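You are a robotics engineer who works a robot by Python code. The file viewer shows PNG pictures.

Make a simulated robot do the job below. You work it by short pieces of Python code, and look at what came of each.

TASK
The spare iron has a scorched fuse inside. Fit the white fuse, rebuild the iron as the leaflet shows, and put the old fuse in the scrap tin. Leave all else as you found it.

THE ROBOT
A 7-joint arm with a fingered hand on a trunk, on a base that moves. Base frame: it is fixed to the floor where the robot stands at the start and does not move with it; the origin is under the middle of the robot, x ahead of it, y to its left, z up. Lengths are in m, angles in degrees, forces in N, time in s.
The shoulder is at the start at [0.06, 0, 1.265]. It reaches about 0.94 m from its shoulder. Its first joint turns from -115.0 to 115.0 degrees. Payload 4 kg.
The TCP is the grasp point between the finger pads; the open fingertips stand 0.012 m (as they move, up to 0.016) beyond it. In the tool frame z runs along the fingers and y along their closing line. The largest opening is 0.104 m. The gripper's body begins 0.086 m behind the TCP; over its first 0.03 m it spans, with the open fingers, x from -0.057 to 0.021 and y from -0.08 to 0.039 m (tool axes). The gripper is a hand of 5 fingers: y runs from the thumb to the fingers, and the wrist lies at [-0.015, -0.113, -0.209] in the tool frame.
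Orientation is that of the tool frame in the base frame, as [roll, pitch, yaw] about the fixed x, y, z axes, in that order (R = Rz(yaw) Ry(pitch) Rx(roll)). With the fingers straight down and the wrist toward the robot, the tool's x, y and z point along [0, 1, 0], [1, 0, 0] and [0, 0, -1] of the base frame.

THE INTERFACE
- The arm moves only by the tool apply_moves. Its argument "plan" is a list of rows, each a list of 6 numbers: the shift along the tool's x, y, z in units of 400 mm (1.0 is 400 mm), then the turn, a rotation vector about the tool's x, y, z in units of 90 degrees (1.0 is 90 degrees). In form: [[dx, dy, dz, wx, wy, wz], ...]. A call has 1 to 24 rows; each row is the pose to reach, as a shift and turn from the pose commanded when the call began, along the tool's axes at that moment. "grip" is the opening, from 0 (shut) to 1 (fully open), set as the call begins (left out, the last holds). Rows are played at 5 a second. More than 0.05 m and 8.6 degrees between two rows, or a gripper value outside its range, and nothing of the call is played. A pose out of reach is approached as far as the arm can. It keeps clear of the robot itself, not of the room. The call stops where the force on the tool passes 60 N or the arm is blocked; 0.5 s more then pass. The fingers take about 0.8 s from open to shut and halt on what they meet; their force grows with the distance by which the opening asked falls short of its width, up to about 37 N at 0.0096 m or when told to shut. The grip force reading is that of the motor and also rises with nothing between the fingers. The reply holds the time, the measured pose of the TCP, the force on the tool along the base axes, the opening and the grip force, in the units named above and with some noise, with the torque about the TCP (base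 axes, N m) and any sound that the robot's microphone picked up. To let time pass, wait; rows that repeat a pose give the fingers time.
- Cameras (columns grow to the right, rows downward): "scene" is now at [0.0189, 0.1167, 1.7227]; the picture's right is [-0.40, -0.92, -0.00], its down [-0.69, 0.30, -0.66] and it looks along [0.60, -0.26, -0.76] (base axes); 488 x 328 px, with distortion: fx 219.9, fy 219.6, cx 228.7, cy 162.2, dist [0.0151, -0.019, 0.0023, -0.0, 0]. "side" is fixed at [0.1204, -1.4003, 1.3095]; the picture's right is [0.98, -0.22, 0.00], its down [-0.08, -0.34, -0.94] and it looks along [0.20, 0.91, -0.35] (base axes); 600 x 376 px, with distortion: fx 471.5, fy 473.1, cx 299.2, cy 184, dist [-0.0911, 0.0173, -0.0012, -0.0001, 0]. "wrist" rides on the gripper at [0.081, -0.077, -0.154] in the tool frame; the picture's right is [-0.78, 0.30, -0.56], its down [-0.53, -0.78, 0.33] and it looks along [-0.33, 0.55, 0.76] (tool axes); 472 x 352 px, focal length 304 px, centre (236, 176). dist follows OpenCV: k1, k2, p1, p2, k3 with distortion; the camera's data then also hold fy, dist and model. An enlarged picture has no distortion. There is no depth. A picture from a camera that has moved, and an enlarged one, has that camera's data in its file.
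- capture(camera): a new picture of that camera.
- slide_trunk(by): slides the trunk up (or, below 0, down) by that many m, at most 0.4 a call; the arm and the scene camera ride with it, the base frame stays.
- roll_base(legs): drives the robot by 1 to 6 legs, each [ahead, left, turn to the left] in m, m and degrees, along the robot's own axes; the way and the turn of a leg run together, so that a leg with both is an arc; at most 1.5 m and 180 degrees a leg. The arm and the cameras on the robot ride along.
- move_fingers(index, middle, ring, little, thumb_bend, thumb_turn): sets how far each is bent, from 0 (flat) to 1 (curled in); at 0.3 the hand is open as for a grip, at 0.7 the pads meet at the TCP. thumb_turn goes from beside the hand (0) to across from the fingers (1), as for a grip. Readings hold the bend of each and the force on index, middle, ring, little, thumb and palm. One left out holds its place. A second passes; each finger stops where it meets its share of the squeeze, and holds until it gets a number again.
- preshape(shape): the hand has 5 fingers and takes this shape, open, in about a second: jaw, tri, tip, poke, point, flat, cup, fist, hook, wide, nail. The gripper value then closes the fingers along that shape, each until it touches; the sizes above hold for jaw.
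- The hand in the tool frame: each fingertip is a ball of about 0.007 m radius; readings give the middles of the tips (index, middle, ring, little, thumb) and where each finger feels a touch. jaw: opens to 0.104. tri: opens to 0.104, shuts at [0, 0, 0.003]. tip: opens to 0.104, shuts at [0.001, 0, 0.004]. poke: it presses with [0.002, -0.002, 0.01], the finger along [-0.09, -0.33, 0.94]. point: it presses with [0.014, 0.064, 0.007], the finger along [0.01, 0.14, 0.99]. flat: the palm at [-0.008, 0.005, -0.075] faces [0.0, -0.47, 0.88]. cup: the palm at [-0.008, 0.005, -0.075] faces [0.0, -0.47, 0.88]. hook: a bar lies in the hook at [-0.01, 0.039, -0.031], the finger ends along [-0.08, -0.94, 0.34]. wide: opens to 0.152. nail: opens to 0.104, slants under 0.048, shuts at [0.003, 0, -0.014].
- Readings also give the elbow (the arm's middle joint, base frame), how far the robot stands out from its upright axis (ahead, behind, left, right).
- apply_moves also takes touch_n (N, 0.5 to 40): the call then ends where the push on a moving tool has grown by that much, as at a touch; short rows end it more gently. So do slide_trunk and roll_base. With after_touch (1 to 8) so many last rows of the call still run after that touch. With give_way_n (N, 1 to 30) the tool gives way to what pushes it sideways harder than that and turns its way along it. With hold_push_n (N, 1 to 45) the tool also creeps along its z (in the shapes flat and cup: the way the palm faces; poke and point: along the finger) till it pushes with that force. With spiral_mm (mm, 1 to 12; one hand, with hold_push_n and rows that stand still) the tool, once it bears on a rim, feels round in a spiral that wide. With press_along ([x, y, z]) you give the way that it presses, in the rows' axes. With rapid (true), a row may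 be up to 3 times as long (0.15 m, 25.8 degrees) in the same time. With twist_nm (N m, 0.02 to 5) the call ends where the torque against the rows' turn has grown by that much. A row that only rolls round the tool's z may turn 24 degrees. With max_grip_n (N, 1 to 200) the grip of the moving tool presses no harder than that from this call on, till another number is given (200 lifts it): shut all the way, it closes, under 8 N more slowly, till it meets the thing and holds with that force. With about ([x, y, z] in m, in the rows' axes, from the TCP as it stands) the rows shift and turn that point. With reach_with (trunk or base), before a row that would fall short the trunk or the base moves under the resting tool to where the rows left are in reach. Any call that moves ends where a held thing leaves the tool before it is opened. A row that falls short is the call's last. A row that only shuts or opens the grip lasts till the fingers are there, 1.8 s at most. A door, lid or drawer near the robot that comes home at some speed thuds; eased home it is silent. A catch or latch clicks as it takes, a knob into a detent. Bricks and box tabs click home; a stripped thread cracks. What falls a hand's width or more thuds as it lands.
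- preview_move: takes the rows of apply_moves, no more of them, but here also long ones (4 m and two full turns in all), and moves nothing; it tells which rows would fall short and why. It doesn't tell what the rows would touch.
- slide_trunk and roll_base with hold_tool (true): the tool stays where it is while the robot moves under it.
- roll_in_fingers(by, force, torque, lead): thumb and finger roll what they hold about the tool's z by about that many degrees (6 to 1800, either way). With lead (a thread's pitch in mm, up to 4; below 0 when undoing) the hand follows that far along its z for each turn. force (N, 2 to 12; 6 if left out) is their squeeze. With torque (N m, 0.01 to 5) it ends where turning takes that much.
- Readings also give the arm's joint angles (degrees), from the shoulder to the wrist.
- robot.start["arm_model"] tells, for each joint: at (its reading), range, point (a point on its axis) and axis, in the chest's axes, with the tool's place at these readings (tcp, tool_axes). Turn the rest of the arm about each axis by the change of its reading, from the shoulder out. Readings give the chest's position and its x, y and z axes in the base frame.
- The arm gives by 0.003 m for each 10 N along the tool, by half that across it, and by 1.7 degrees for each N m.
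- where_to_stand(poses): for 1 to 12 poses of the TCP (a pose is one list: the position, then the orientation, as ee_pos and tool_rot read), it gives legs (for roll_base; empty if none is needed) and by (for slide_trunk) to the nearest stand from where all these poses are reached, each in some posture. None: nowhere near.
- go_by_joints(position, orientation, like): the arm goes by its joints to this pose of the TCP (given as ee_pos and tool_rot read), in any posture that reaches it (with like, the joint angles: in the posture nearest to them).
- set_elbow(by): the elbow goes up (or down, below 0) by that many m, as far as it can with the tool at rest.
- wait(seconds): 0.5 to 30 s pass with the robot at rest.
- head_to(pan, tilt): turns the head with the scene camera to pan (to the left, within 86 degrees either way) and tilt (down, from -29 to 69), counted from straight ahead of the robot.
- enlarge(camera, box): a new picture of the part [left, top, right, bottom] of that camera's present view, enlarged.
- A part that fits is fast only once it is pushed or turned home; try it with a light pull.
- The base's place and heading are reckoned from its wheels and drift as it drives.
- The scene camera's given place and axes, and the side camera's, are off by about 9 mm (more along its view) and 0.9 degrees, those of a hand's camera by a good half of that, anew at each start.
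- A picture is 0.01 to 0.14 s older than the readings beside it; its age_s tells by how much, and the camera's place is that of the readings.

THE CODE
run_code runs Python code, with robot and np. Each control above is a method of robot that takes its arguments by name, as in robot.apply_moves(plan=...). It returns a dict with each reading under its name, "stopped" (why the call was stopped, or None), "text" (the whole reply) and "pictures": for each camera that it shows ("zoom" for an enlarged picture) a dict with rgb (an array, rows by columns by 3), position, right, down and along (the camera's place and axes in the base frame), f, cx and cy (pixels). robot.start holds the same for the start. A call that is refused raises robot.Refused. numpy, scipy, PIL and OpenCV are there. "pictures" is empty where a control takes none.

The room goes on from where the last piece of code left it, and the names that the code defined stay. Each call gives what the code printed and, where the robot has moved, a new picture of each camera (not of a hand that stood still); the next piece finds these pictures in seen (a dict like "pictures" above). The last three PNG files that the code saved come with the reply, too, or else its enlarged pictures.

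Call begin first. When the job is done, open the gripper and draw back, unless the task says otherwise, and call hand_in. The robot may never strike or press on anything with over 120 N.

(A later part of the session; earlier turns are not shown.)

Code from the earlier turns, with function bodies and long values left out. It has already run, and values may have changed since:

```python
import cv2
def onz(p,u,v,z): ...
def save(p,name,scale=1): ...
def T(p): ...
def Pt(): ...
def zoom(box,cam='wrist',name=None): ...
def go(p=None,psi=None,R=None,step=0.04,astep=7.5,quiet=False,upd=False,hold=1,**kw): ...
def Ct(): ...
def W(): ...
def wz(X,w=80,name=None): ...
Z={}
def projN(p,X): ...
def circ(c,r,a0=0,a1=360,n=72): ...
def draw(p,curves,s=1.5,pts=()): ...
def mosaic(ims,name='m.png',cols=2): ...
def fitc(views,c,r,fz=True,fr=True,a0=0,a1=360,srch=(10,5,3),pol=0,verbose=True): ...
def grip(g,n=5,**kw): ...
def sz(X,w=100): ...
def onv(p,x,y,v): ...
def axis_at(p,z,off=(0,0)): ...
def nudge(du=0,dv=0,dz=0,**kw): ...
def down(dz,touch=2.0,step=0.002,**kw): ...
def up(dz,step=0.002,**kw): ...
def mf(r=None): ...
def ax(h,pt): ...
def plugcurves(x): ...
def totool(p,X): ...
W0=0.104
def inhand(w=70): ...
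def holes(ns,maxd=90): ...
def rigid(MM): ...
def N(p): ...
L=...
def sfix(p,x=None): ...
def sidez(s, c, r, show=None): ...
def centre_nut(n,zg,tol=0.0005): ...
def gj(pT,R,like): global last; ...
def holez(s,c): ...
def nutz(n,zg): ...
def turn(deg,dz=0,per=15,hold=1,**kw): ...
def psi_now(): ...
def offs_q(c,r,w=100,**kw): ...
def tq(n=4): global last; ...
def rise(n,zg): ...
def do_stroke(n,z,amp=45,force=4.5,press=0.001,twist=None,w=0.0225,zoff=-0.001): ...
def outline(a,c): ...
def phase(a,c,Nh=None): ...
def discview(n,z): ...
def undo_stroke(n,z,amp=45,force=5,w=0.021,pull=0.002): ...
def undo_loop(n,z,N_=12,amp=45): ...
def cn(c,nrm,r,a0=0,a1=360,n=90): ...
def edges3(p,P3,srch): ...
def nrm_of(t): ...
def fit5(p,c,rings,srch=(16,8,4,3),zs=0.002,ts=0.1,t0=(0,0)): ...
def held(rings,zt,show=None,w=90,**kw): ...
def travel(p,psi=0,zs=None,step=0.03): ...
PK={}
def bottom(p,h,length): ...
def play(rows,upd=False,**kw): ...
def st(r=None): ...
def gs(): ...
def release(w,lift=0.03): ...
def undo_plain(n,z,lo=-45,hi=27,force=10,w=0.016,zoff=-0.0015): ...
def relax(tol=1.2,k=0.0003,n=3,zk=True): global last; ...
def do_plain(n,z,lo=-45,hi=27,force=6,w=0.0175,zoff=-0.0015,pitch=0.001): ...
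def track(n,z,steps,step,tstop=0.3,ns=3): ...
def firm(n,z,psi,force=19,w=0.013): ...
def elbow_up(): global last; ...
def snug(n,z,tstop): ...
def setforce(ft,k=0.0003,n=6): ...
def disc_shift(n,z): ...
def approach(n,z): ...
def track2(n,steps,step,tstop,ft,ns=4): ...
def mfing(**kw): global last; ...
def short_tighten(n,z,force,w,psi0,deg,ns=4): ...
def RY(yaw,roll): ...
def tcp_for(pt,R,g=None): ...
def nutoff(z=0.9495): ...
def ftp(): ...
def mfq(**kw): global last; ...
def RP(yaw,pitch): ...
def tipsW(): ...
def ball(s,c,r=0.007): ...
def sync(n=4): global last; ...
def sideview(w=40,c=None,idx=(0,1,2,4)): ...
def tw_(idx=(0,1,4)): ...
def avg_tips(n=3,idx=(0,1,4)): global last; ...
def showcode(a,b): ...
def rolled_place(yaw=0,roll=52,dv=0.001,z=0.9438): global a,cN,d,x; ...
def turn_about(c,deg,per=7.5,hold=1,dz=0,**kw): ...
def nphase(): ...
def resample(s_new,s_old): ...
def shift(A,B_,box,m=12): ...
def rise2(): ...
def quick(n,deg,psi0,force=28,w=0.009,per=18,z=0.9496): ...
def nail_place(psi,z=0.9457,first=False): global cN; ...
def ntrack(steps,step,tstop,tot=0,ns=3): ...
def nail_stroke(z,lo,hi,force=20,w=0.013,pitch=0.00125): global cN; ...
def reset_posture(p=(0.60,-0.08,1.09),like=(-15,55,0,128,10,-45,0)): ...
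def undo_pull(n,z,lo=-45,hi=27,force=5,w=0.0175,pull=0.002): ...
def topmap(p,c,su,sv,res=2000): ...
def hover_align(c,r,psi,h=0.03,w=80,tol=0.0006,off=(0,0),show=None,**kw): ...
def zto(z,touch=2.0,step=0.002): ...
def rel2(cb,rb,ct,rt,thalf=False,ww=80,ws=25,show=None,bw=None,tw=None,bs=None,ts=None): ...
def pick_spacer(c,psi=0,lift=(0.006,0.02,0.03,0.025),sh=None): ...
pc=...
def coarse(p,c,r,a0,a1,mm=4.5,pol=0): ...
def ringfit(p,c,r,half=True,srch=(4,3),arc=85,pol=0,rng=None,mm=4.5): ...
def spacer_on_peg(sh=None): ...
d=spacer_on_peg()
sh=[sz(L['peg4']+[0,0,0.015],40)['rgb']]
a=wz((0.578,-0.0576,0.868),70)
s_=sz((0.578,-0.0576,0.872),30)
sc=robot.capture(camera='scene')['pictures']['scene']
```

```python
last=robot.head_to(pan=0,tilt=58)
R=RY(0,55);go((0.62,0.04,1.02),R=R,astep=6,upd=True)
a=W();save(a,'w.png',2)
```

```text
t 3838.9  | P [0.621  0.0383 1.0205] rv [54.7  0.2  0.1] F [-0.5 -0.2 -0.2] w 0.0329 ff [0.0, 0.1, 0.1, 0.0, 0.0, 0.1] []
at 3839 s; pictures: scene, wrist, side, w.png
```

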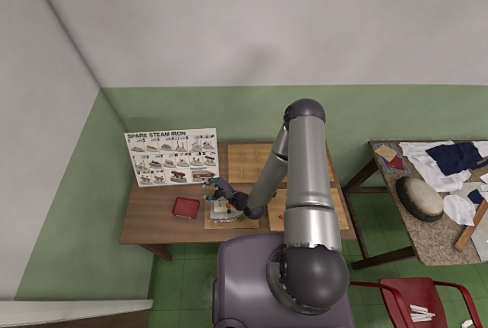

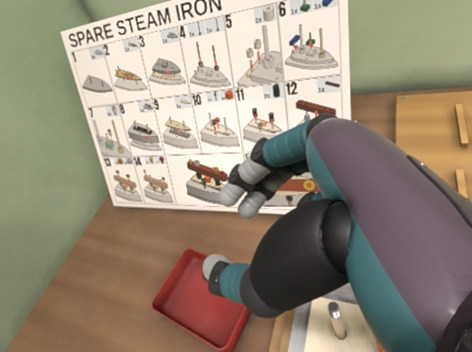

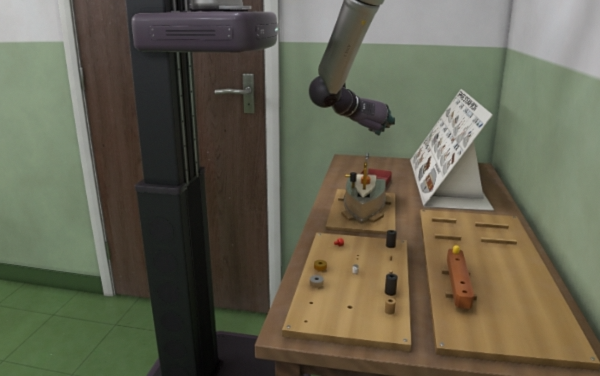

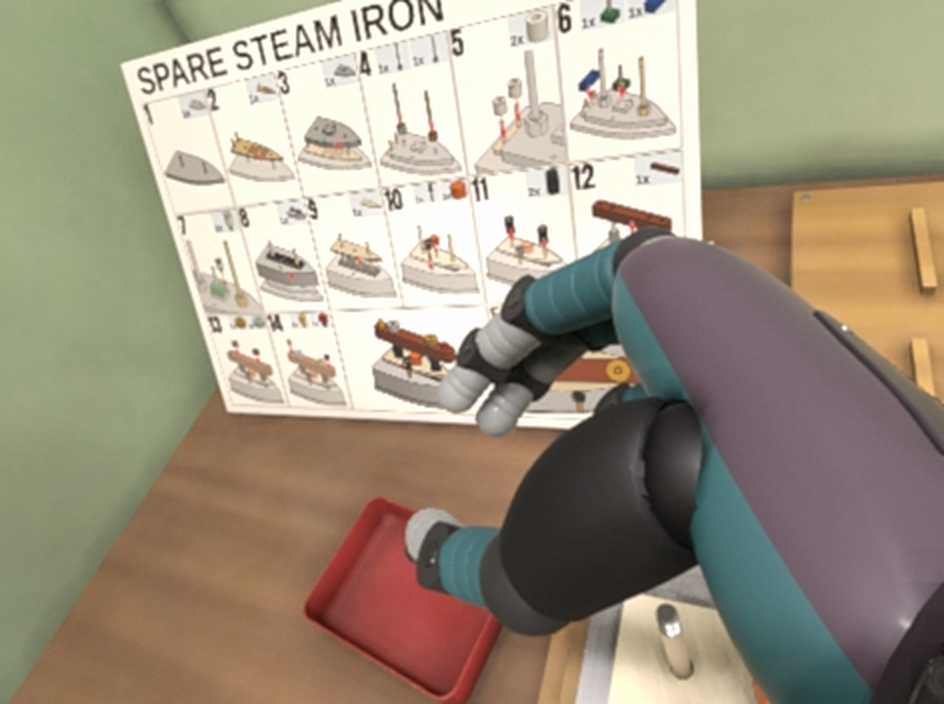

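```python
zs_=[zoom(b)['rgb'] for b in ([76,98,156,158],[118,92,198,152],[176,85,256,145],[270,0,350,75])]
mosaic([cv2.resize(i,None,fx=1.6,fy=1.6,interpolation=cv2.INTER_CUBIC) for i in zs_])
```

```text
at 3839 s; pictures: m.png
```

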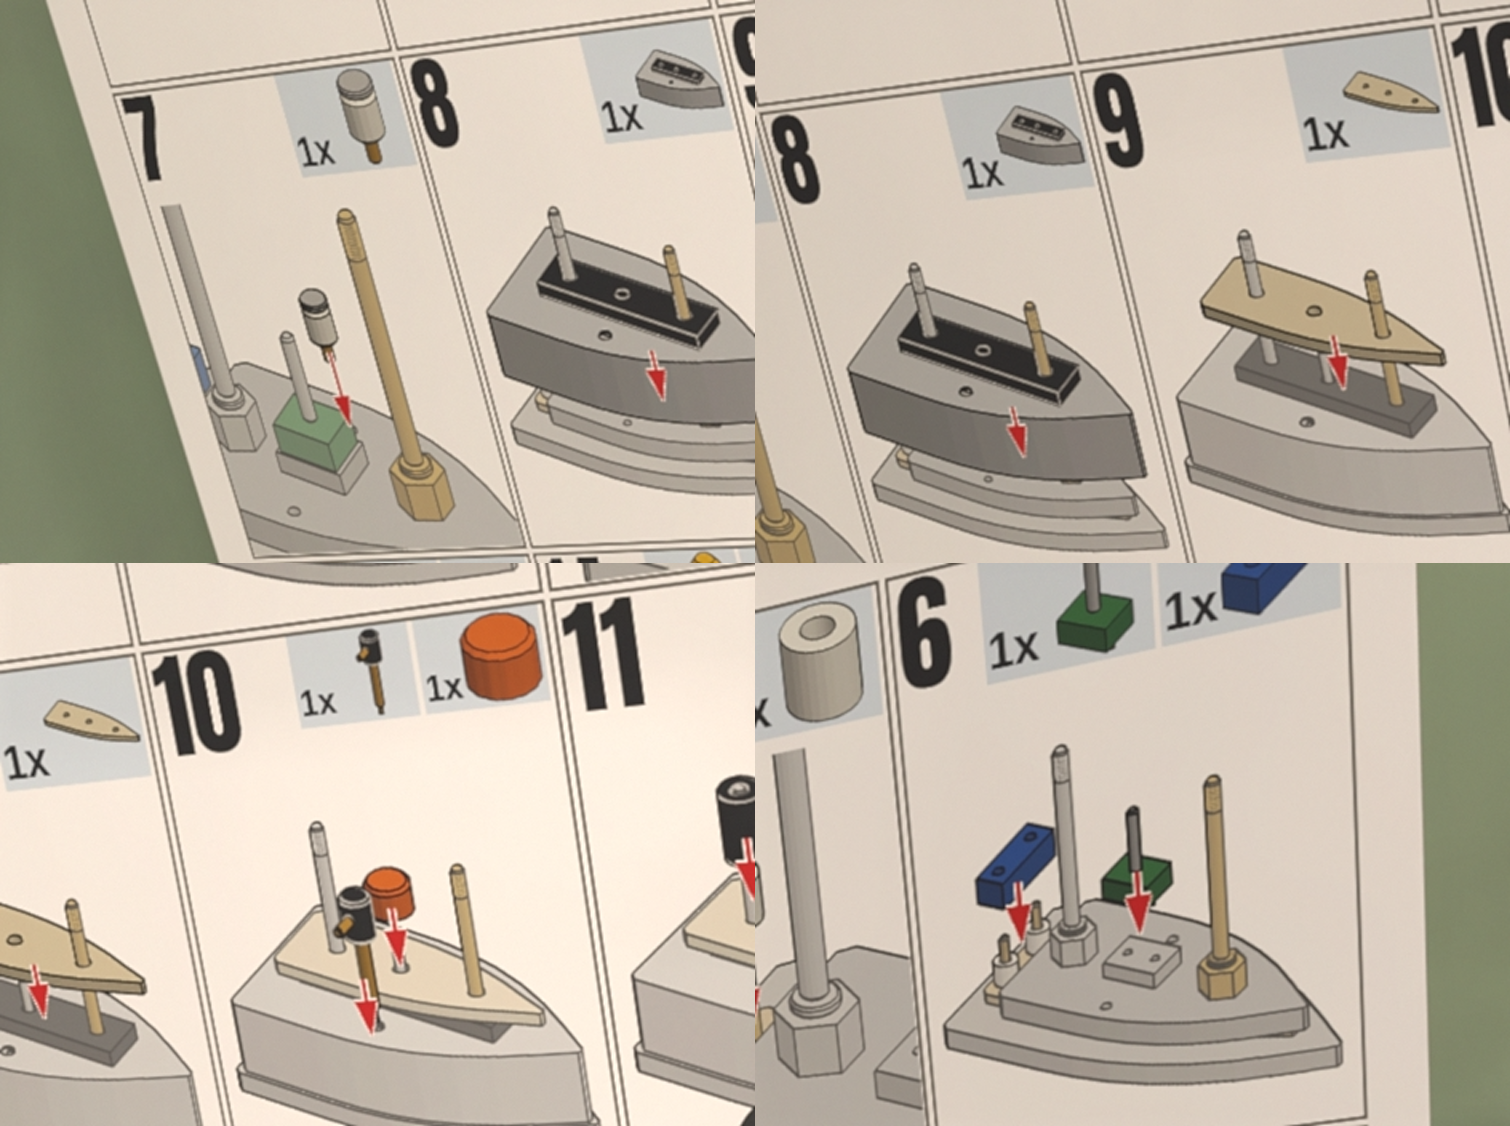

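```python
go((0.611,-0.06,1.03),20,astep=6,upd=True,quiet=True);elbow_up()
go((0.611,-0.0605,0.975),48,upd=True,quiet=True,step=0.02)
grip(0.036/W0,n=3,max_grip_n=7)
dc=np.array([0.6112,-0.0605,0.894]);sh=[]
a=wz(dc,80);x1,_,c1=ringfit(a,dc,0.0108,half=False,mm=3);x2,_,c2=ringfit(a,dc-[0,0,0.002],0.0127,half=False,mm=3);x3,_,c3=ringfit(a,dc-[0,0,0.0175],0.0127,mm=3)
print(x1,x2,x3);sh.append(draw(a,[c1,c2,c3],1.2))
s_=sz(dc,30);x1,_,c1=ringfit(s_,dc,0.0108,half=False,mm=3);x2,_,c2=ringfit(s_,dc-[0,0,0.002],0.0127,mm=3);x3,_,c3=ringfit(s_,dc-[0,0,0.0175],0.0127,mm=3)
print(x1,x2,x3);sh.append(draw(s_,[c1,c2,c3],1.0))
Z['dial_home']=(a,s_);Z['valve_home']=(wz((0.578,-0.0576,0.885),80),sz((0.578,-0.0576,0.88),30))
sh+=[Z['valve_home'][0]['rgb'],Z['valve_home'][1]['rgb']];mosaic(sh)
```

```text
elbow [-21.3, 60.6, 0.4, 130.1, 1.1, -47.7, 0.4] [ 0.57 -0.09  1.58] 
[ 0.6117 -0.0576  0.894 ] [ 0.6117 -0.0576  0.892 ] [ 0.6123 -0.0576  0.8765]
[ 0.6116 -0.0601  0.894 ] [ 0.6116 -0.0601  0.892 ] [ 0.6116 -0.0563  0.8765]
at 3844 s; pictures: scene, wrist, side, m.png
```

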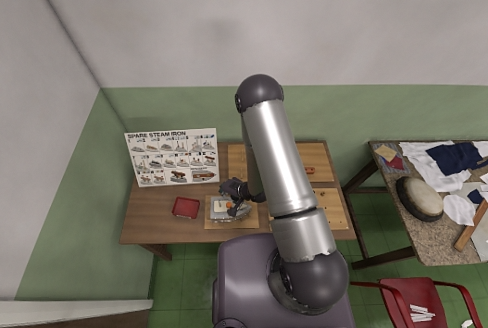

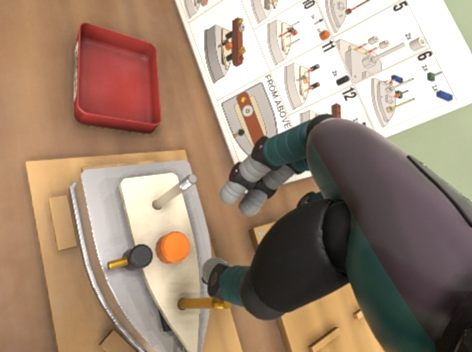

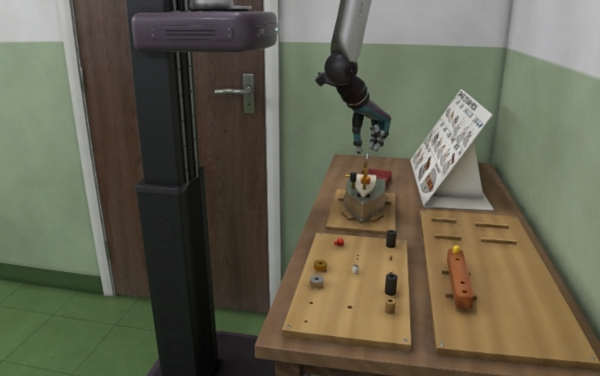

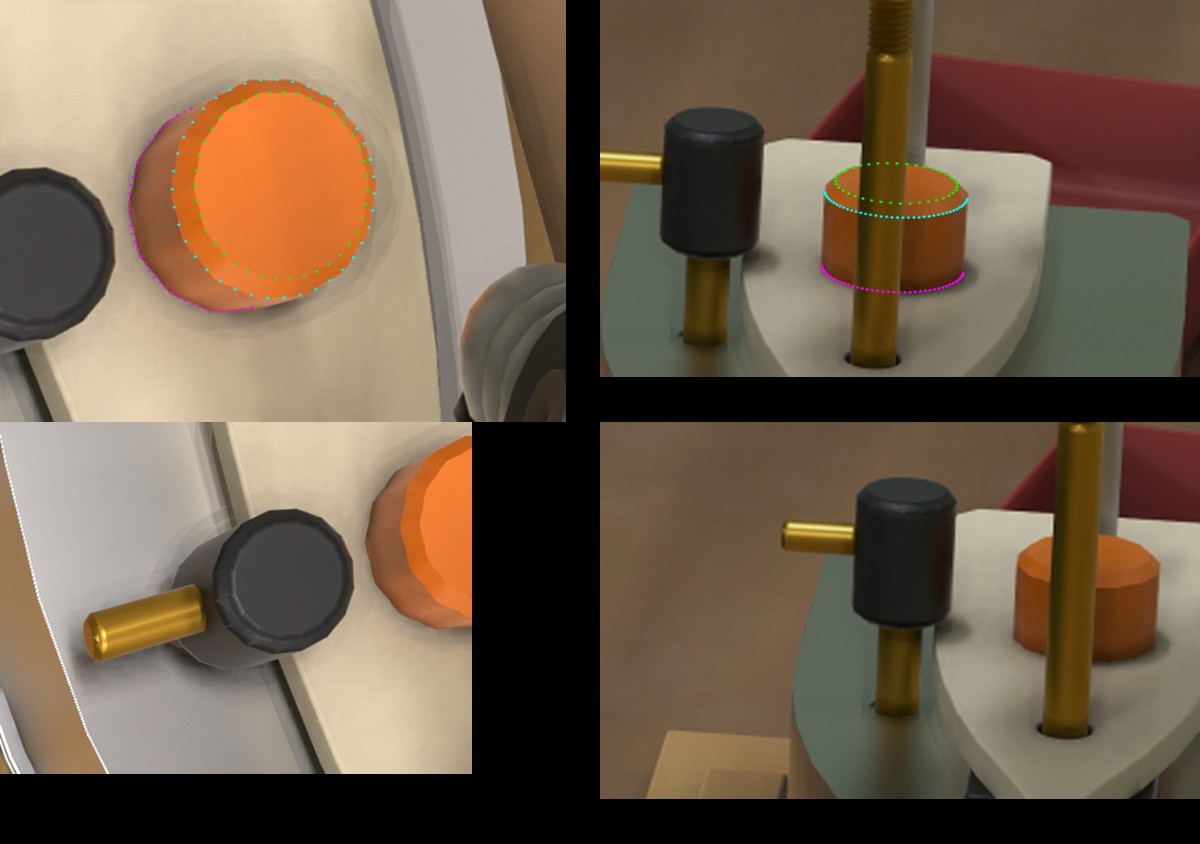

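```python
dc=np.array([0.6116,-0.0576,0.8931]);sh=[]
def align_ring(c,r,off=(0,0),tol=0.0006,w=80,mm=4,show=None,n=3,**kw):
    c=np.array(c,float)
    for k in range(n):
        a=wz(c,w);x,_,cu=ringfit(a,c,r,half=kw.pop('half',False),mm=mm,**kw);d=(x-axis_at(a,c[2],off))[:2];c=x.copy()
        if np.linalg.norm(d)<tol: break
        nudge(d[0]*0.85,d[1]*0.85,0)
    print('align res mm',(d*1000).round(2),'target',x)
    if show is not None: show.append(draw(a,[cu],1.0,pts=[axis_at(a,c[2],off)]))
    return c
dc=align_ring(dc,0.0108)
r=zto(0.93,step=0.003)
if not r['stopped']:
    dc=align_ring(dc,0.0108);r=zto(0.905)
if not r['stopped']:
    dc=align_ring(dc,0.0108,off=(0,0.001),show=sh);r=zto(0.8912)
sh.append(sz(dc,45)['rgb'])
if not r['stopped']:
    grip(0.025/W0,n=4,max_grip_n=7);grip(0.0165/W0,n=6);gs();relax(zk=False)
    for k in range(8):
        r=up(0.001,step=0.001);print(mf(),last['finger forces'][4],Pt()[2])
        if r.get('heard') or r['stopped'] or mf()[2]<-6: break
    sh.append(sz(dc,45)['rgb']);sh.append(wz(dc,110)['rgb'])
mosaic(sh)
```

```text
align res mm [-0.05 -0.63] target [ 0.6117 -0.0565  0.8931]
t 3849.7  | P [ 0.6122 -0.0566  0.93  ] rv [-0.2  0.1 48.1] F [ 0.1 -0.2 -0.2] w 0.0366 ff [0.0, 0.0, 0.0, 0.0, 0.1, 0.0] []
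align res mm [ 0.42 -0.2 ] target [ 0.6116 -0.0569  0.8931]
t 3853.9  | P [ 0.6118 -0.0577  0.9051] rv [-0.2  0.1 48.1] F [ 0.2 -0.5  0.1] w 0.0366 ff [0.0, 0.0, 0.1, 0.1, 0.1, 0.0] []
align res mm [ 0.68 -0.58] target [ 0.6113 -0.0575  0.8931]
t 3857.6  | P [ 0.6098 -0.0598  0.8916] rv [-0.2  0.1 48.1] F [-0.3 -0.1 -0.7] w 0.0366 ff [0.0, 0.0, 0.0, 0.1, 0.0, 0.0] []
w 0.018 ff [2.6, 2.5, 0.0, 0.0, 4.2, 0.1] F [0.59 0.46 0.37] [[8.5, 17.8, 3.9], [-8.9, 16.1, 4.6], [-0.6, -17.1, 3.5]]
[0.82 0.24 0.26] 3.9 0.8913
[ 0.65  0.49 -2.2 ] 4.3 0.8919
HEARD pop
[ 0.7   0.17 -3.41] 4.2 0.8932
at 3865 s; pictures: scene, wrist, side, m.png
```

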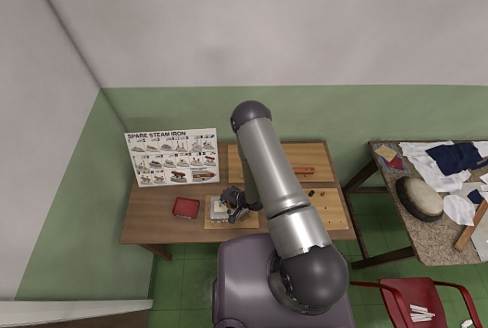

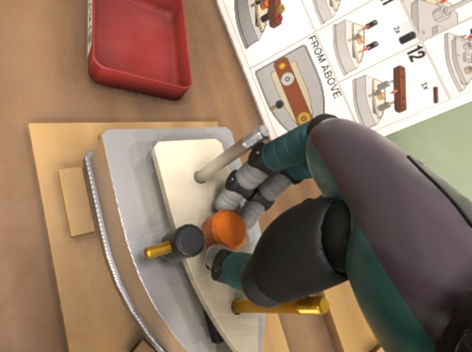

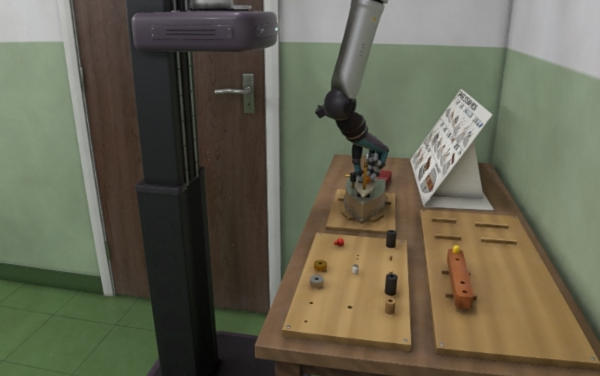

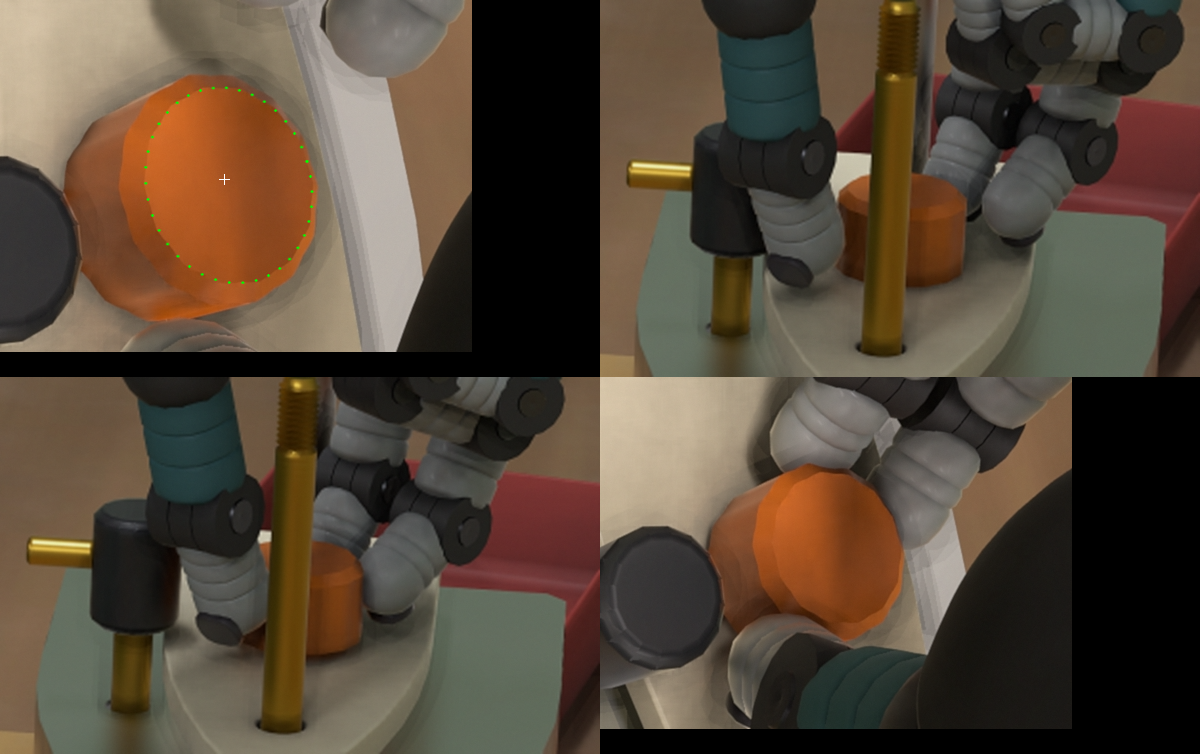

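```python
last=robot.wait(seconds=0.5);print(mf())
for dz in (0.001,0.002,0.003,0.006):
    r=up(dz,step=0.001);print(mf(),last['finger forces'][4],Pt()[2])
    if r['stopped'] or mf()[2]<-5: break
sh=[sz(dc,45)['rgb']]
if mf()[2]>-1:
    r=up(0.012,step=0.002,touch_n=3);sh.append(sz(dc,45)['rgb']);sh.append(wz(dc,110)['rgb'])
mosaic(sh)
```

```text
[ 0.11 -0.23 -1.29]
[ 0.6  -0.26 -2.37] 3.5 0.8932
[-0.22  0.13 -3.33] 5.7 0.8959
[ 0.46 -0.31 -3.5 ] 2.9 0.8986
STOP stopped in row 7: the held thing left the tool; the commanded pose is now the measured one
None 0.1 0.9038
Traceback (most recent call last):
  File "code192", line 7, in <module>
    if mf()[2]>-1:
       ~~~~^^^
TypeError: 'NoneType' object is not subscriptable
at 3872 s; pictures: scene, wrist, side, 5512_zoom.png
```

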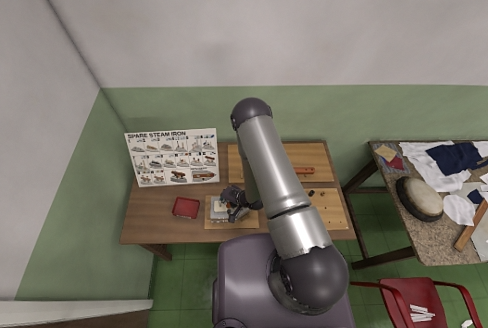

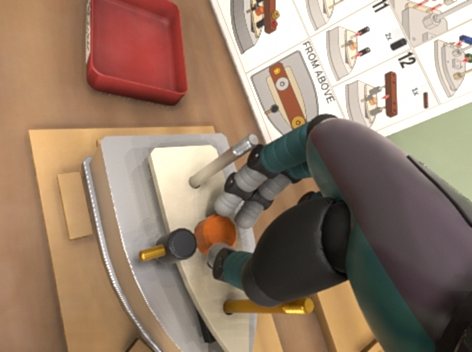

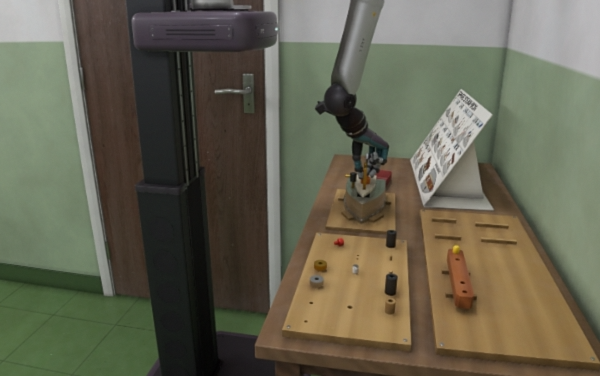

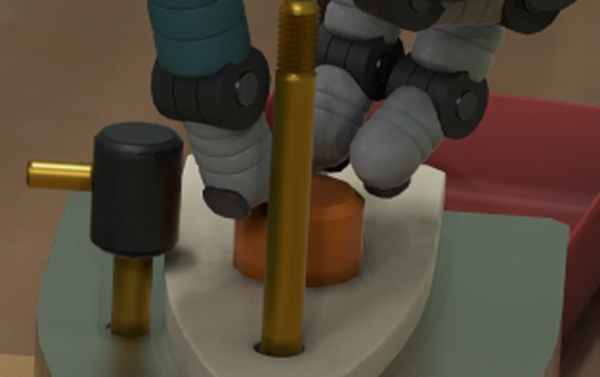

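```python
grip(0.036/W0,n=4,max_grip_n=13)
dc=align_ring(dc,0.0108,off=(0,0.001))
sref=sz(dc,30)
def dialz():
    s_=sz(dc,30);x,_,cu=ringfit(s_,dc+[0,0,-0.016],0.0127,mm=4,rng=(10,80));return onv(s_,*projN(s_,x),dc[1])[2].round(4),s_,cu
print(dialz()[0])
r=zto(0.8905);sh=[]
if not r['stopped']:
    grip(0.025/W0,n=4);grip(0.0125/W0,n=6);gs();relax(zk=False)
    for k in range(9):
        r=up(0.001,step=0.001)
        if r['stopped']: break
        zz,s_,cu=dialz();print(mf(),last['finger forces'][4],Pt()[2],'dial',zz)
        if k%3==0: sh.append(draw(s_,[cu],1.0))
        if mf()[2]<-7.5: break
    sh.append(draw(s_,[cu],1.0))
mosaic(sh)
```

```text
align res mm [-0.32 -0.01] target [ 0.6105 -0.0575  0.8931]
0.8771
t 3878.2  | P [ 0.6105 -0.0572  0.8929] rv [-0.2  0.1 48.1] F [0.1 0.  0.2] w 0.0369 ff [0.0, 0.0, 0.1, 0.0, 0.0, 0.0] []
w 0.0204 ff [4.8, 4.3, 0.0, 0.1, 9.1, 0.0] F [-0.01  0.26 -0.03] [[8.3, 15.8, 4.0], [-9.0, 16.0, 3.2], [0.4, -16.9, 2.1]]
[-0.02 -0.05  0.13] 10.7 0.8932 dial 0.8768
[ 0.25 -0.05 -0.04] 10.7 0.895 dial 0.8772
[ 0.02 -0.26 -0.29] 10.7 0.895 dial 0.8768
[-0.13 -0.18 -2.06] 10.3 0.8955 dial 0.8792
[ 0.15 -0.46 -3.45] 10.0 0.8954 dial 0.8804
[ 0.23 -0.21 -3.59] 9.7 0.8962 dial 0.8813
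[-0.21 -0.02 -3.86] 9.5 0.8964 dial 0.8814
[ 0.18  0.11 -5.67] 9.3 0.8973 dial 0.8805
[-0.05  0.24 -6.63] 9.8 0.8985 dial 0.881
at 3890 s; pictures: scene, wrist, side, m.png
```

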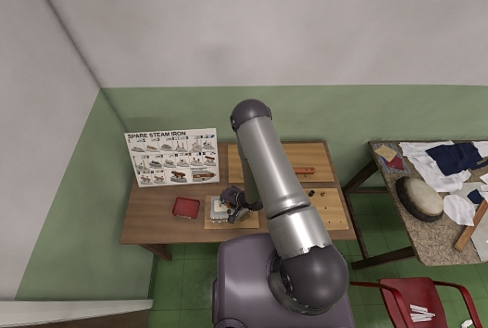

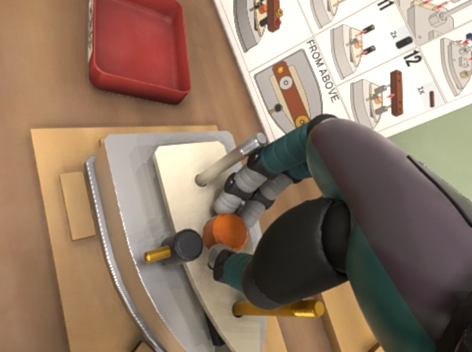

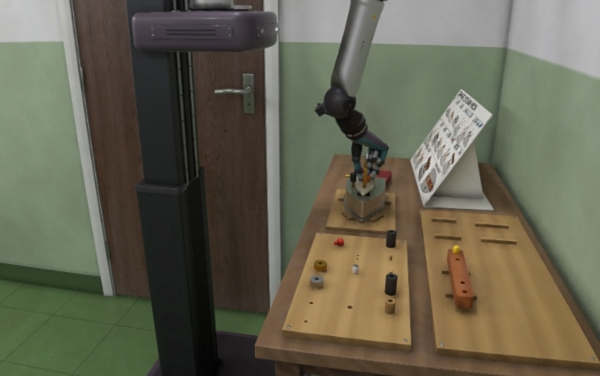

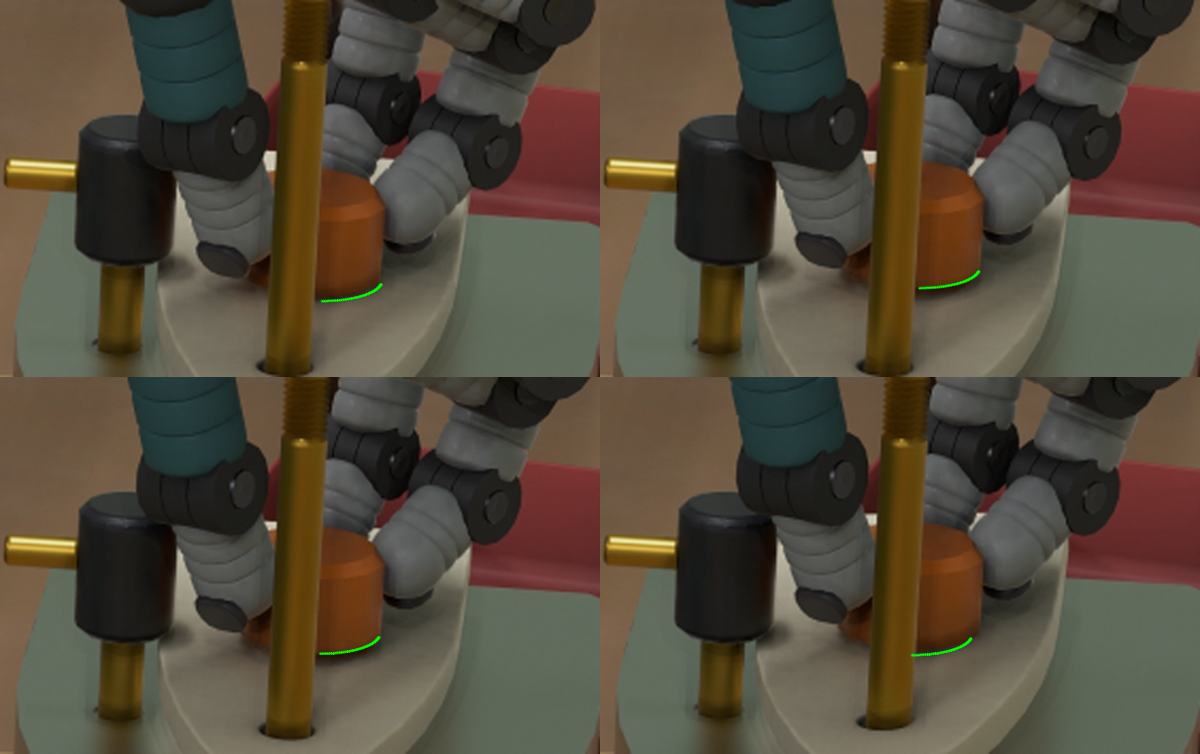

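```python
sh=[]
for k in range(6):
    r=up(0.0008,step=0.0008)
    if r['stopped']: break
    zz,s_,cu=dialz();print(mf(),last['finger forces'][4],Pt()[2],'dial',zz,r.get('heard'))
    if r.get('heard') or mf()[2]<-10 or zz>0.8835: break
mosaic([sz(dc,30)['rgb'],sz(dc-[0,0.02,0.03],90)['rgb']])
```

```text
[-0.28  0.24 -7.39] 9.7 0.8988 dial 0.881 None
HEARD pop
[ 0.13  0.14 -0.18] 6.8 0.9019 dial 0.8797 pop
at 3892 s; pictures: scene, wrist, side, m.png
```

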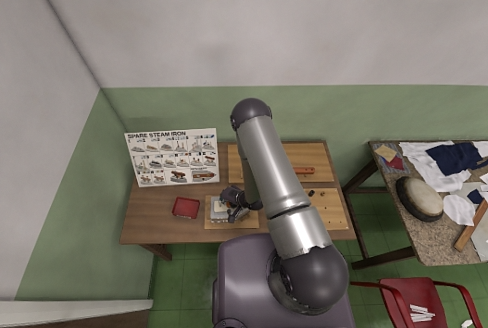

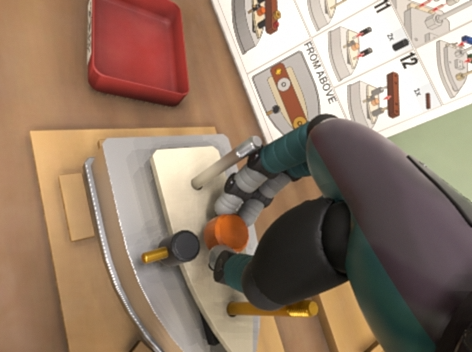

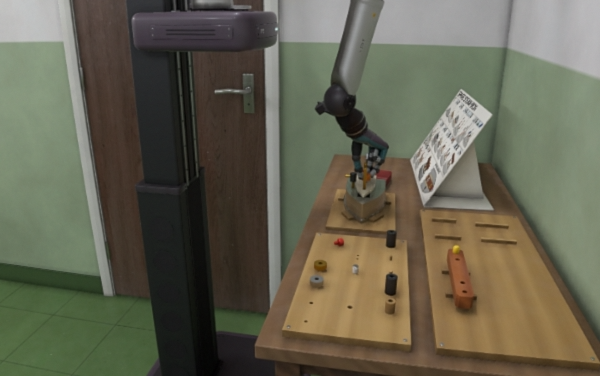

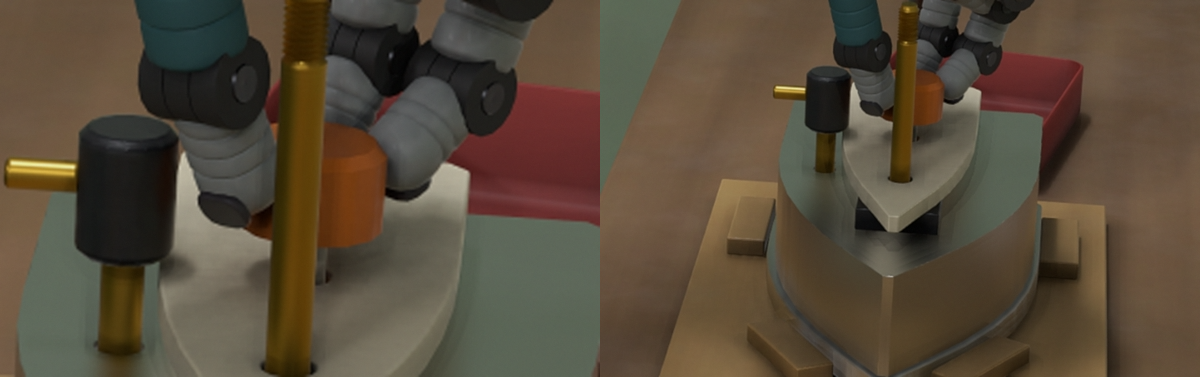

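```python
r=up(0.012,step=0.002,touch_n=3);gs()
r=up(0.04,step=0.003,touch_n=3);r=up(0.04,step=0.004,touch_n=3);gs();print(Pt())
DIAL=[(0,0.0108,0,360),(-0.002,0.0127,60,260)]
sh=[];sh.append(wz(Pt(),100)['rgb']);sh.append(sz(dc+[0,0,-0.012],30)['rgb'])
if not r['stopped'] and last['finger forces'][4]>2:
    travel((0.598,-0.475,0.845),48,zs=1.0,step=0.025);gs()
    down(0.022,touch=2,step=0.001);last=robot.wait(seconds=0.5);print(mf(),Pt())
    sh.append(sz((0.598,-0.475,0.825),45)['rgb'])
mosaic(sh)
```

```text
w 0.0206 ff [4.5, 3.9, 0.1, 0.0, 6.3, 0.0] F [ 0.02 -0.09 -0.37] [[7.7, 15.1, 4.1], [-7.3, 15.7, 3.0], [1.5, -17.1, 1.9]]
w 0.0206 ff [3.1, 4.3, 0.1, 0.1, 6.3, 0.1] F [-0.    0.09  0.22] [[7.7, 15.1, 4.1], [-9.9, 16.7, 2.6], [0.6, -17.4, 2.2]]
[ 0.6102 -0.0576  0.9956]
w 0.0211 ff [3.3, 3.8, 0.0, 0.0, 6.4, 0.0] F None [[9.3, 14.7, 2.7], [-9.9, 16.7, 2.6], [0.6, -17.4, 2.2]]
t 3913.4 stopped in row 19: the force on th | P [ 0.5985 -0.4752  0.8303] rv [-0.   0.1 48. ] F [-0.2 -0.3 -1. ] w 0.0205 ff [4.1, 5.2, 0.1, 0.1, 7.6, 0.0] []
[0.12 0.14 0.21] [ 0.5986 -0.4748  0.8317]
at 3914 s; pictures: scene, wrist, side, m.png
```

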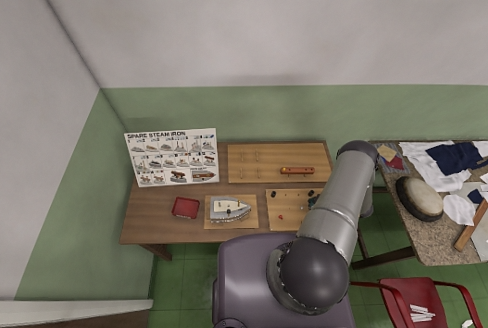

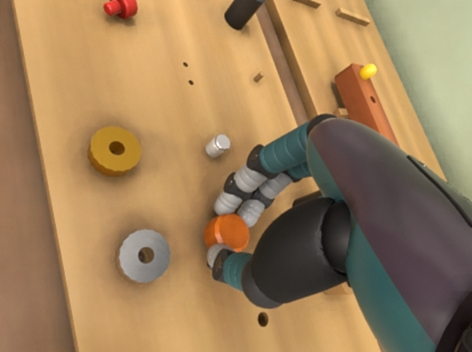

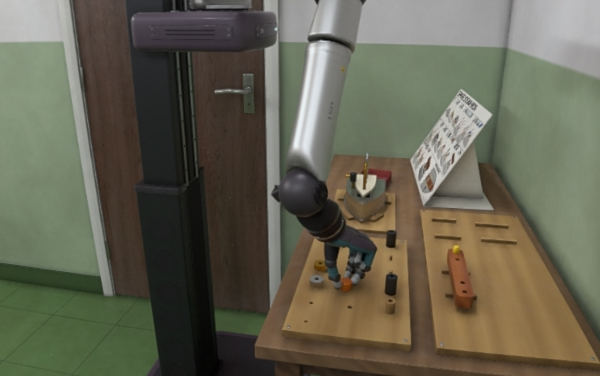

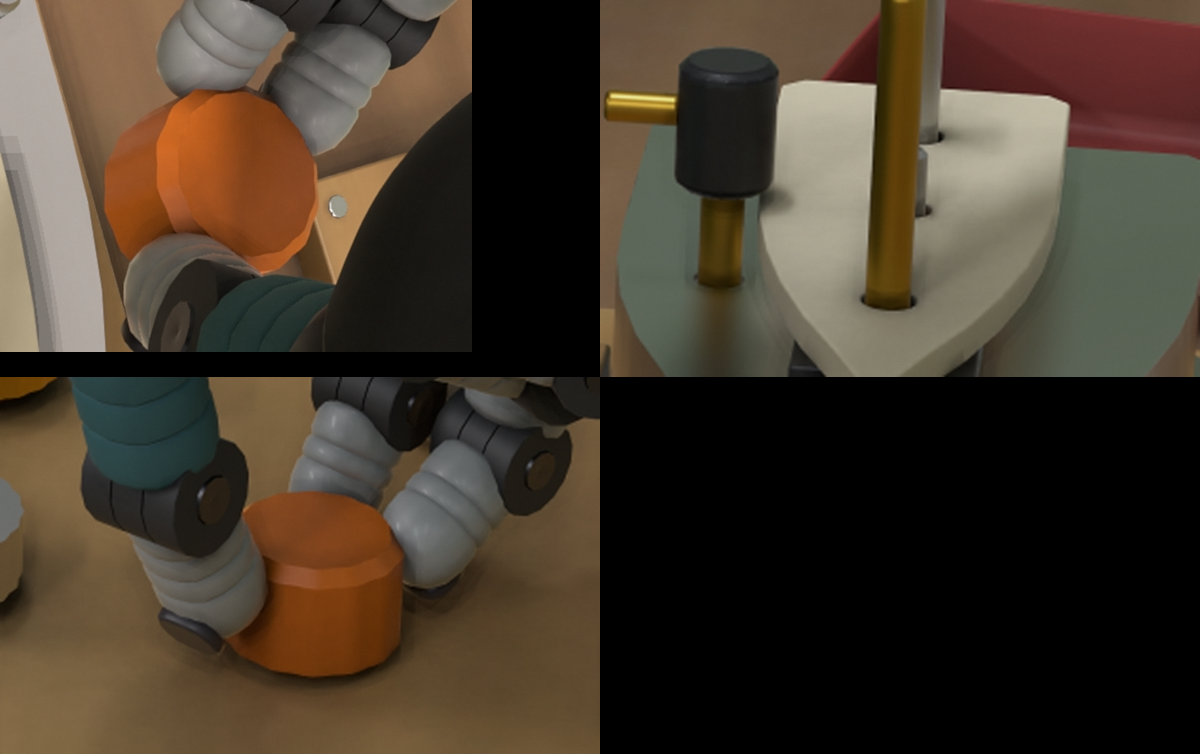

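```python
nudge(0,0,-0.0005,hold=2);release(0.036,0.05)
c=np.array([0.598,-0.475,0.8298]);a=wz(c,80);x,_,cu=ringfit(a,c,0.0108,half=False);PK['dial']=x;print(x);sh=[draw(a,[cu],1.0)]
go((0.62,-0.38,1.0),10,upd=True,quiet=True);reset_posture((0.60,-0.15,1.09))
go((0.585,-0.07,1.03),-45,upd=True,quiet=True);go((0.578,-0.0576,0.985),-90,upd=True,quiet=True);print(last['joint angles'],T(last['elbow']))
grip(0.028/W0,n=4,max_grip_n=10)
vc=np.array([0.578,-0.0576,0.9015])
vc=align_ring(vc,0.0073,show=sh,w=60,mm=3)
sh.append(sz(vc-[0,0,0.015],30)['rgb']);mosaic(sh)
```

```text
[ 0.601  -0.4751  0.8298]
t 3926.8  | P [ 0.6001 -0.1498  1.095 ] rv [-0.1 -0.1  0.1] F [-0.5  0.3 -0.3] w 0.0346 ff [0.0, 0.0, 0.0, 0.1, 0.0, 0.0] []
[-11.6, 47.4, -0.6, 141.9, 8.5, -46.2, 3.1] [ 0.5404 -0.1494  1.6506]
[-27.2, 70.7, 17.9, 103.2, 119.2, -54.8, 4.0] [ 0.5802 -0.0532  1.5303]
align res mm [-0.43 -0.29] target [ 0.576  -0.0584  0.9015]
at 3934 s; pictures: scene, wrist, side, m.png
```

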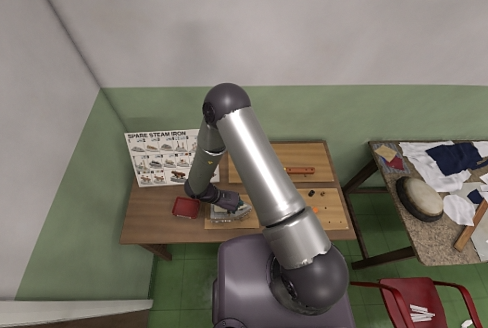

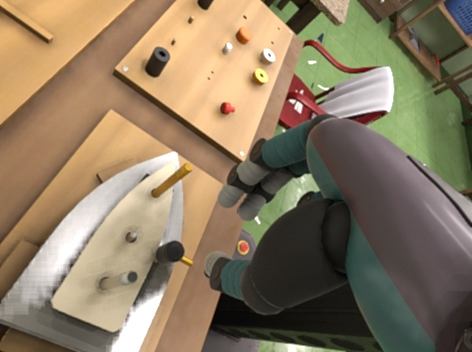

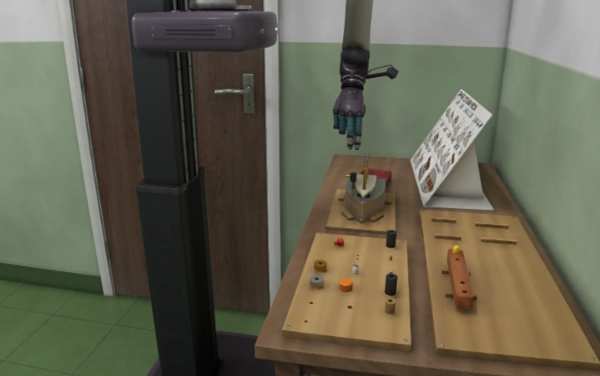

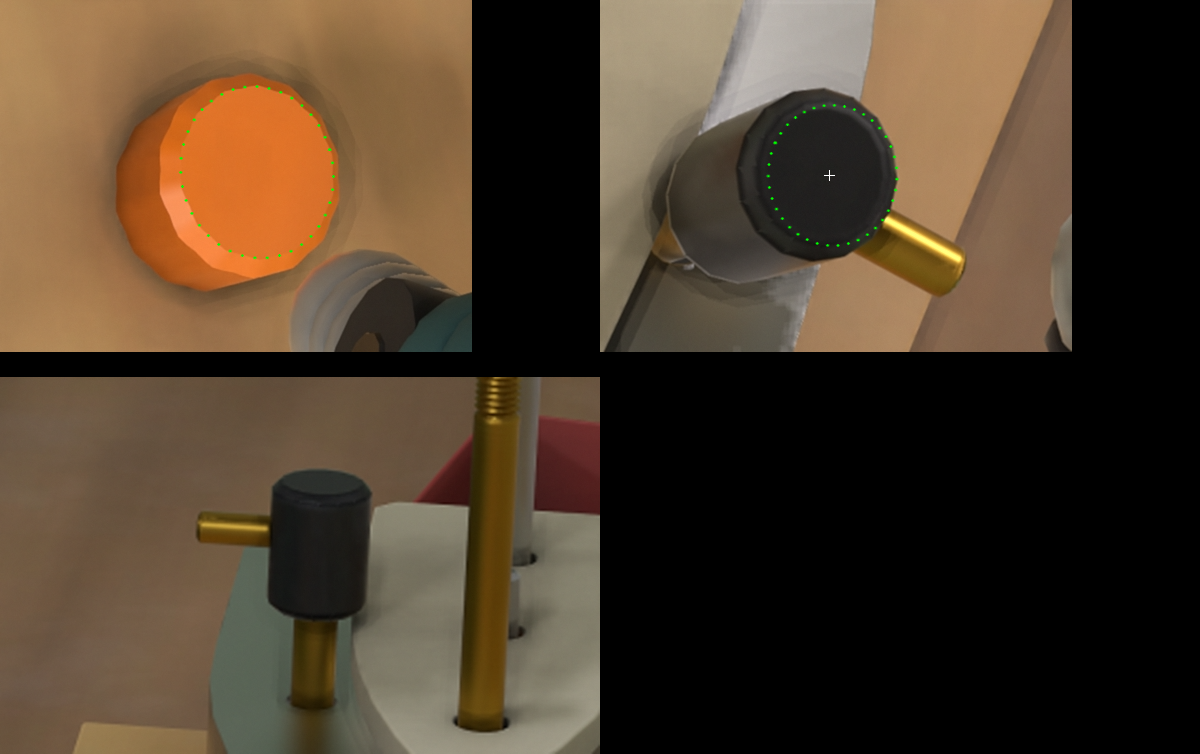

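```python
import inspect
st();gs();print(W0,Ct(),Pt(),psi_now())
a=wz((0.5775,-0.058,0.895),90);s_=sz((0.5775,-0.058,0.895),100)
save(W(),'w.png',1.5);mosaic([a['rgb'],s_['rgb']])
```

```text
t 3933.6  | P [ 0.5764 -0.0584  0.9856] rv [  0.1   0.2 -89.9] F [0.4 0.7 0.4] w 0.0286 ff [0.0, 0.0, 0.0, 0.1, 0.0, 0.0] []
w 0.0286 ff [0.0, 0.0, 0.0, 0.1, 0.0, 0.0] F None [[9.3, 21.2, 3.2], [-8.5, 20.9, 3.6], [-0.4, -21.9, 4.2]]
0.104 [ 0.5761 -0.0589  0.9852] [ 0.5764 -0.0584  0.9856] -90.0
at 3934 s; pictures: w.png, m.png
```

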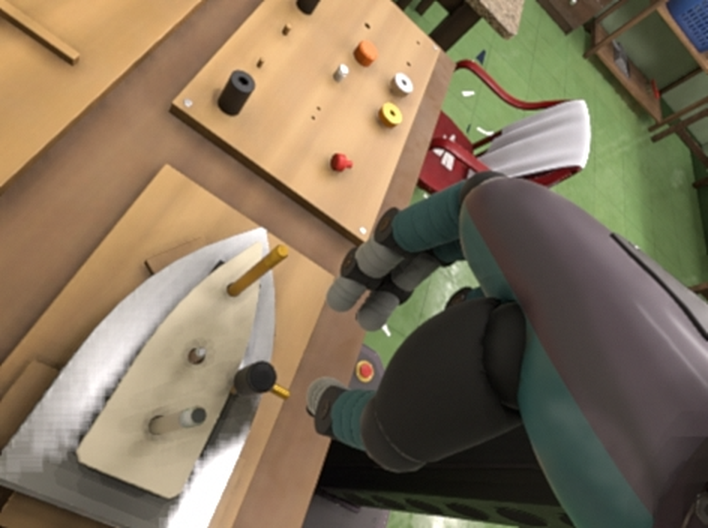

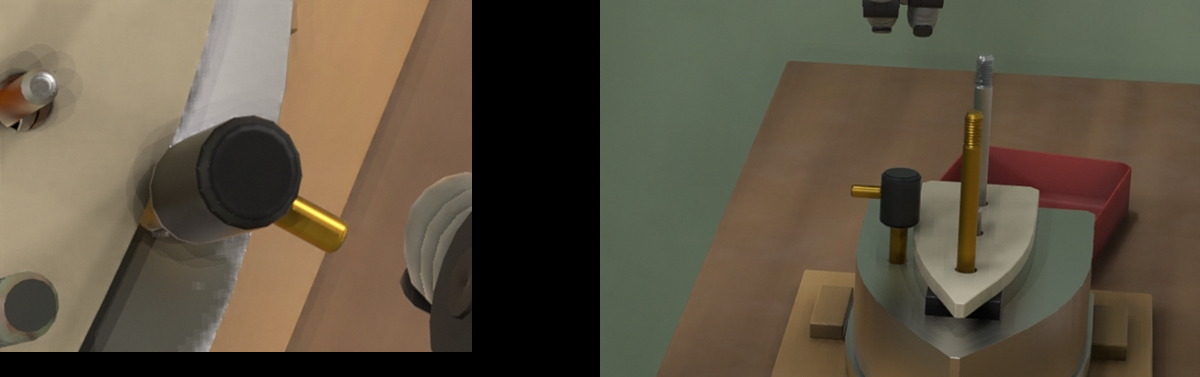

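```python
a=wz((0.5775,-0.058,0.895),70)
x1=fitc([a],(0.5775,-0.058,0.900),0.0085,fz=False,fr=True,srch=(16,7,3))
s_=sz((0.5775,-0.058,0.89),45)
xs,e,cs=ringfit(s_,(0.5775,-0.058,0.8805),0.0087,half=True)
print(xs,e)
xw,e2,cw=ringfit(a,(0.5775,-0.058,0.8805),0.0087,rng=(-100,60))
print(xw,e2)
mosaic([draw(a,[circ(x1[:3],x1[3]),cw],1.3),draw(s_,[cs,circ(x1[:3],x1[3])],1.3)])
```

```text
fit [ 0.5771 -0.0581  0.9     0.009 ] med res mm 0.06 72
[ 0.579  -0.0593  0.8805] [0.998  0.0632]
[ 0.5776 -0.0578  0.8805] [-0.7054  0.7088]
at 3934 s; pictures: m.png
```

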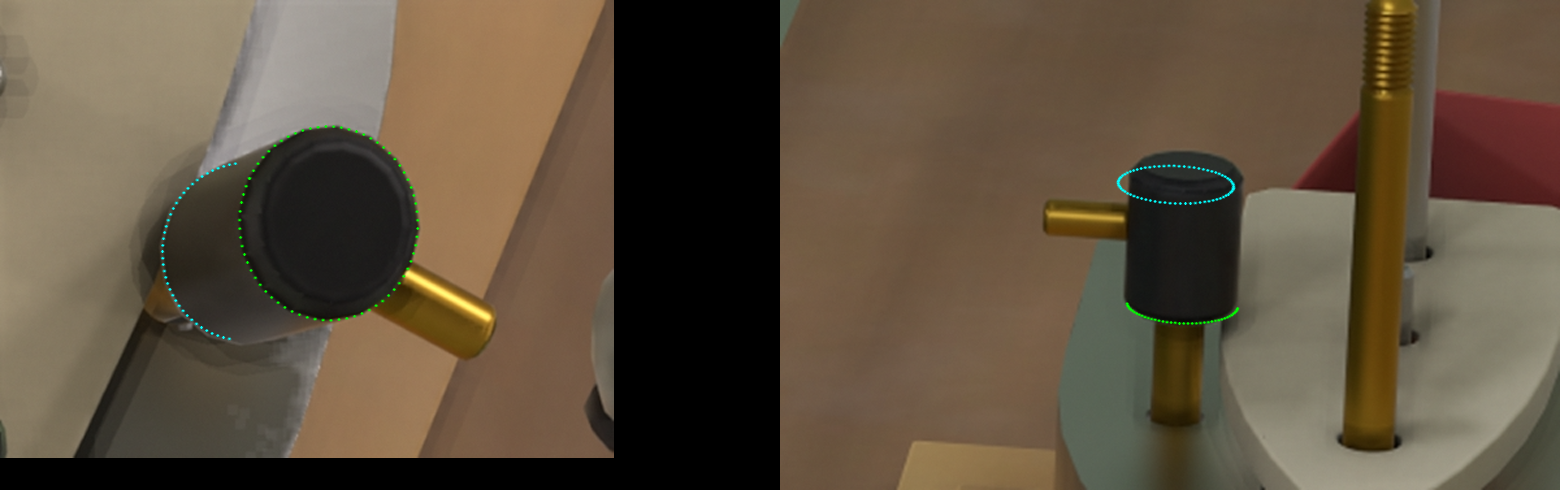

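```python
cV=np.array([0.5773,-0.058,0.900])
go((0.5773,-0.058,0.93),-90,upd=True,step=0.015)
sh=[]
cV=hover_align(cV,0.009,-90,show=sh,off=(0,0.001))
zto(0.912,step=0.003)
cV=hover_align(cV,0.009,-90,show=sh,off=(0,0.001))
s_=sz((0.5775,-0.058,0.90),70);sh.append(s_['rgb'])
mosaic(sh)
```

```text
t 3934.9  | P [ 0.5775 -0.0571  0.9295] rv [  0.1   0.2 -90. ] F [-0.3 -0.4  0.4] w 0.0286 ff [0.0, 0.0, 0.0, 0.1, 0.1, 0.0] []
align res mm [-0.45  0.08] target [ 0.577  -0.0578  0.9   ]
t 3936.7  | P [ 0.5787 -0.0567  0.912 ] rv [  0.2   0.2 -89.9] F [ 0.1  0.2 -0.7] w 0.0286 ff [0.0, 0.0, 0.0, 0.0, 0.0, 0.1] []
align res mm [-0.17 -0.46] target [ 0.578  -0.0576  0.9   ]
at 3937 s; pictures: scene, wrist, side, m.png
```

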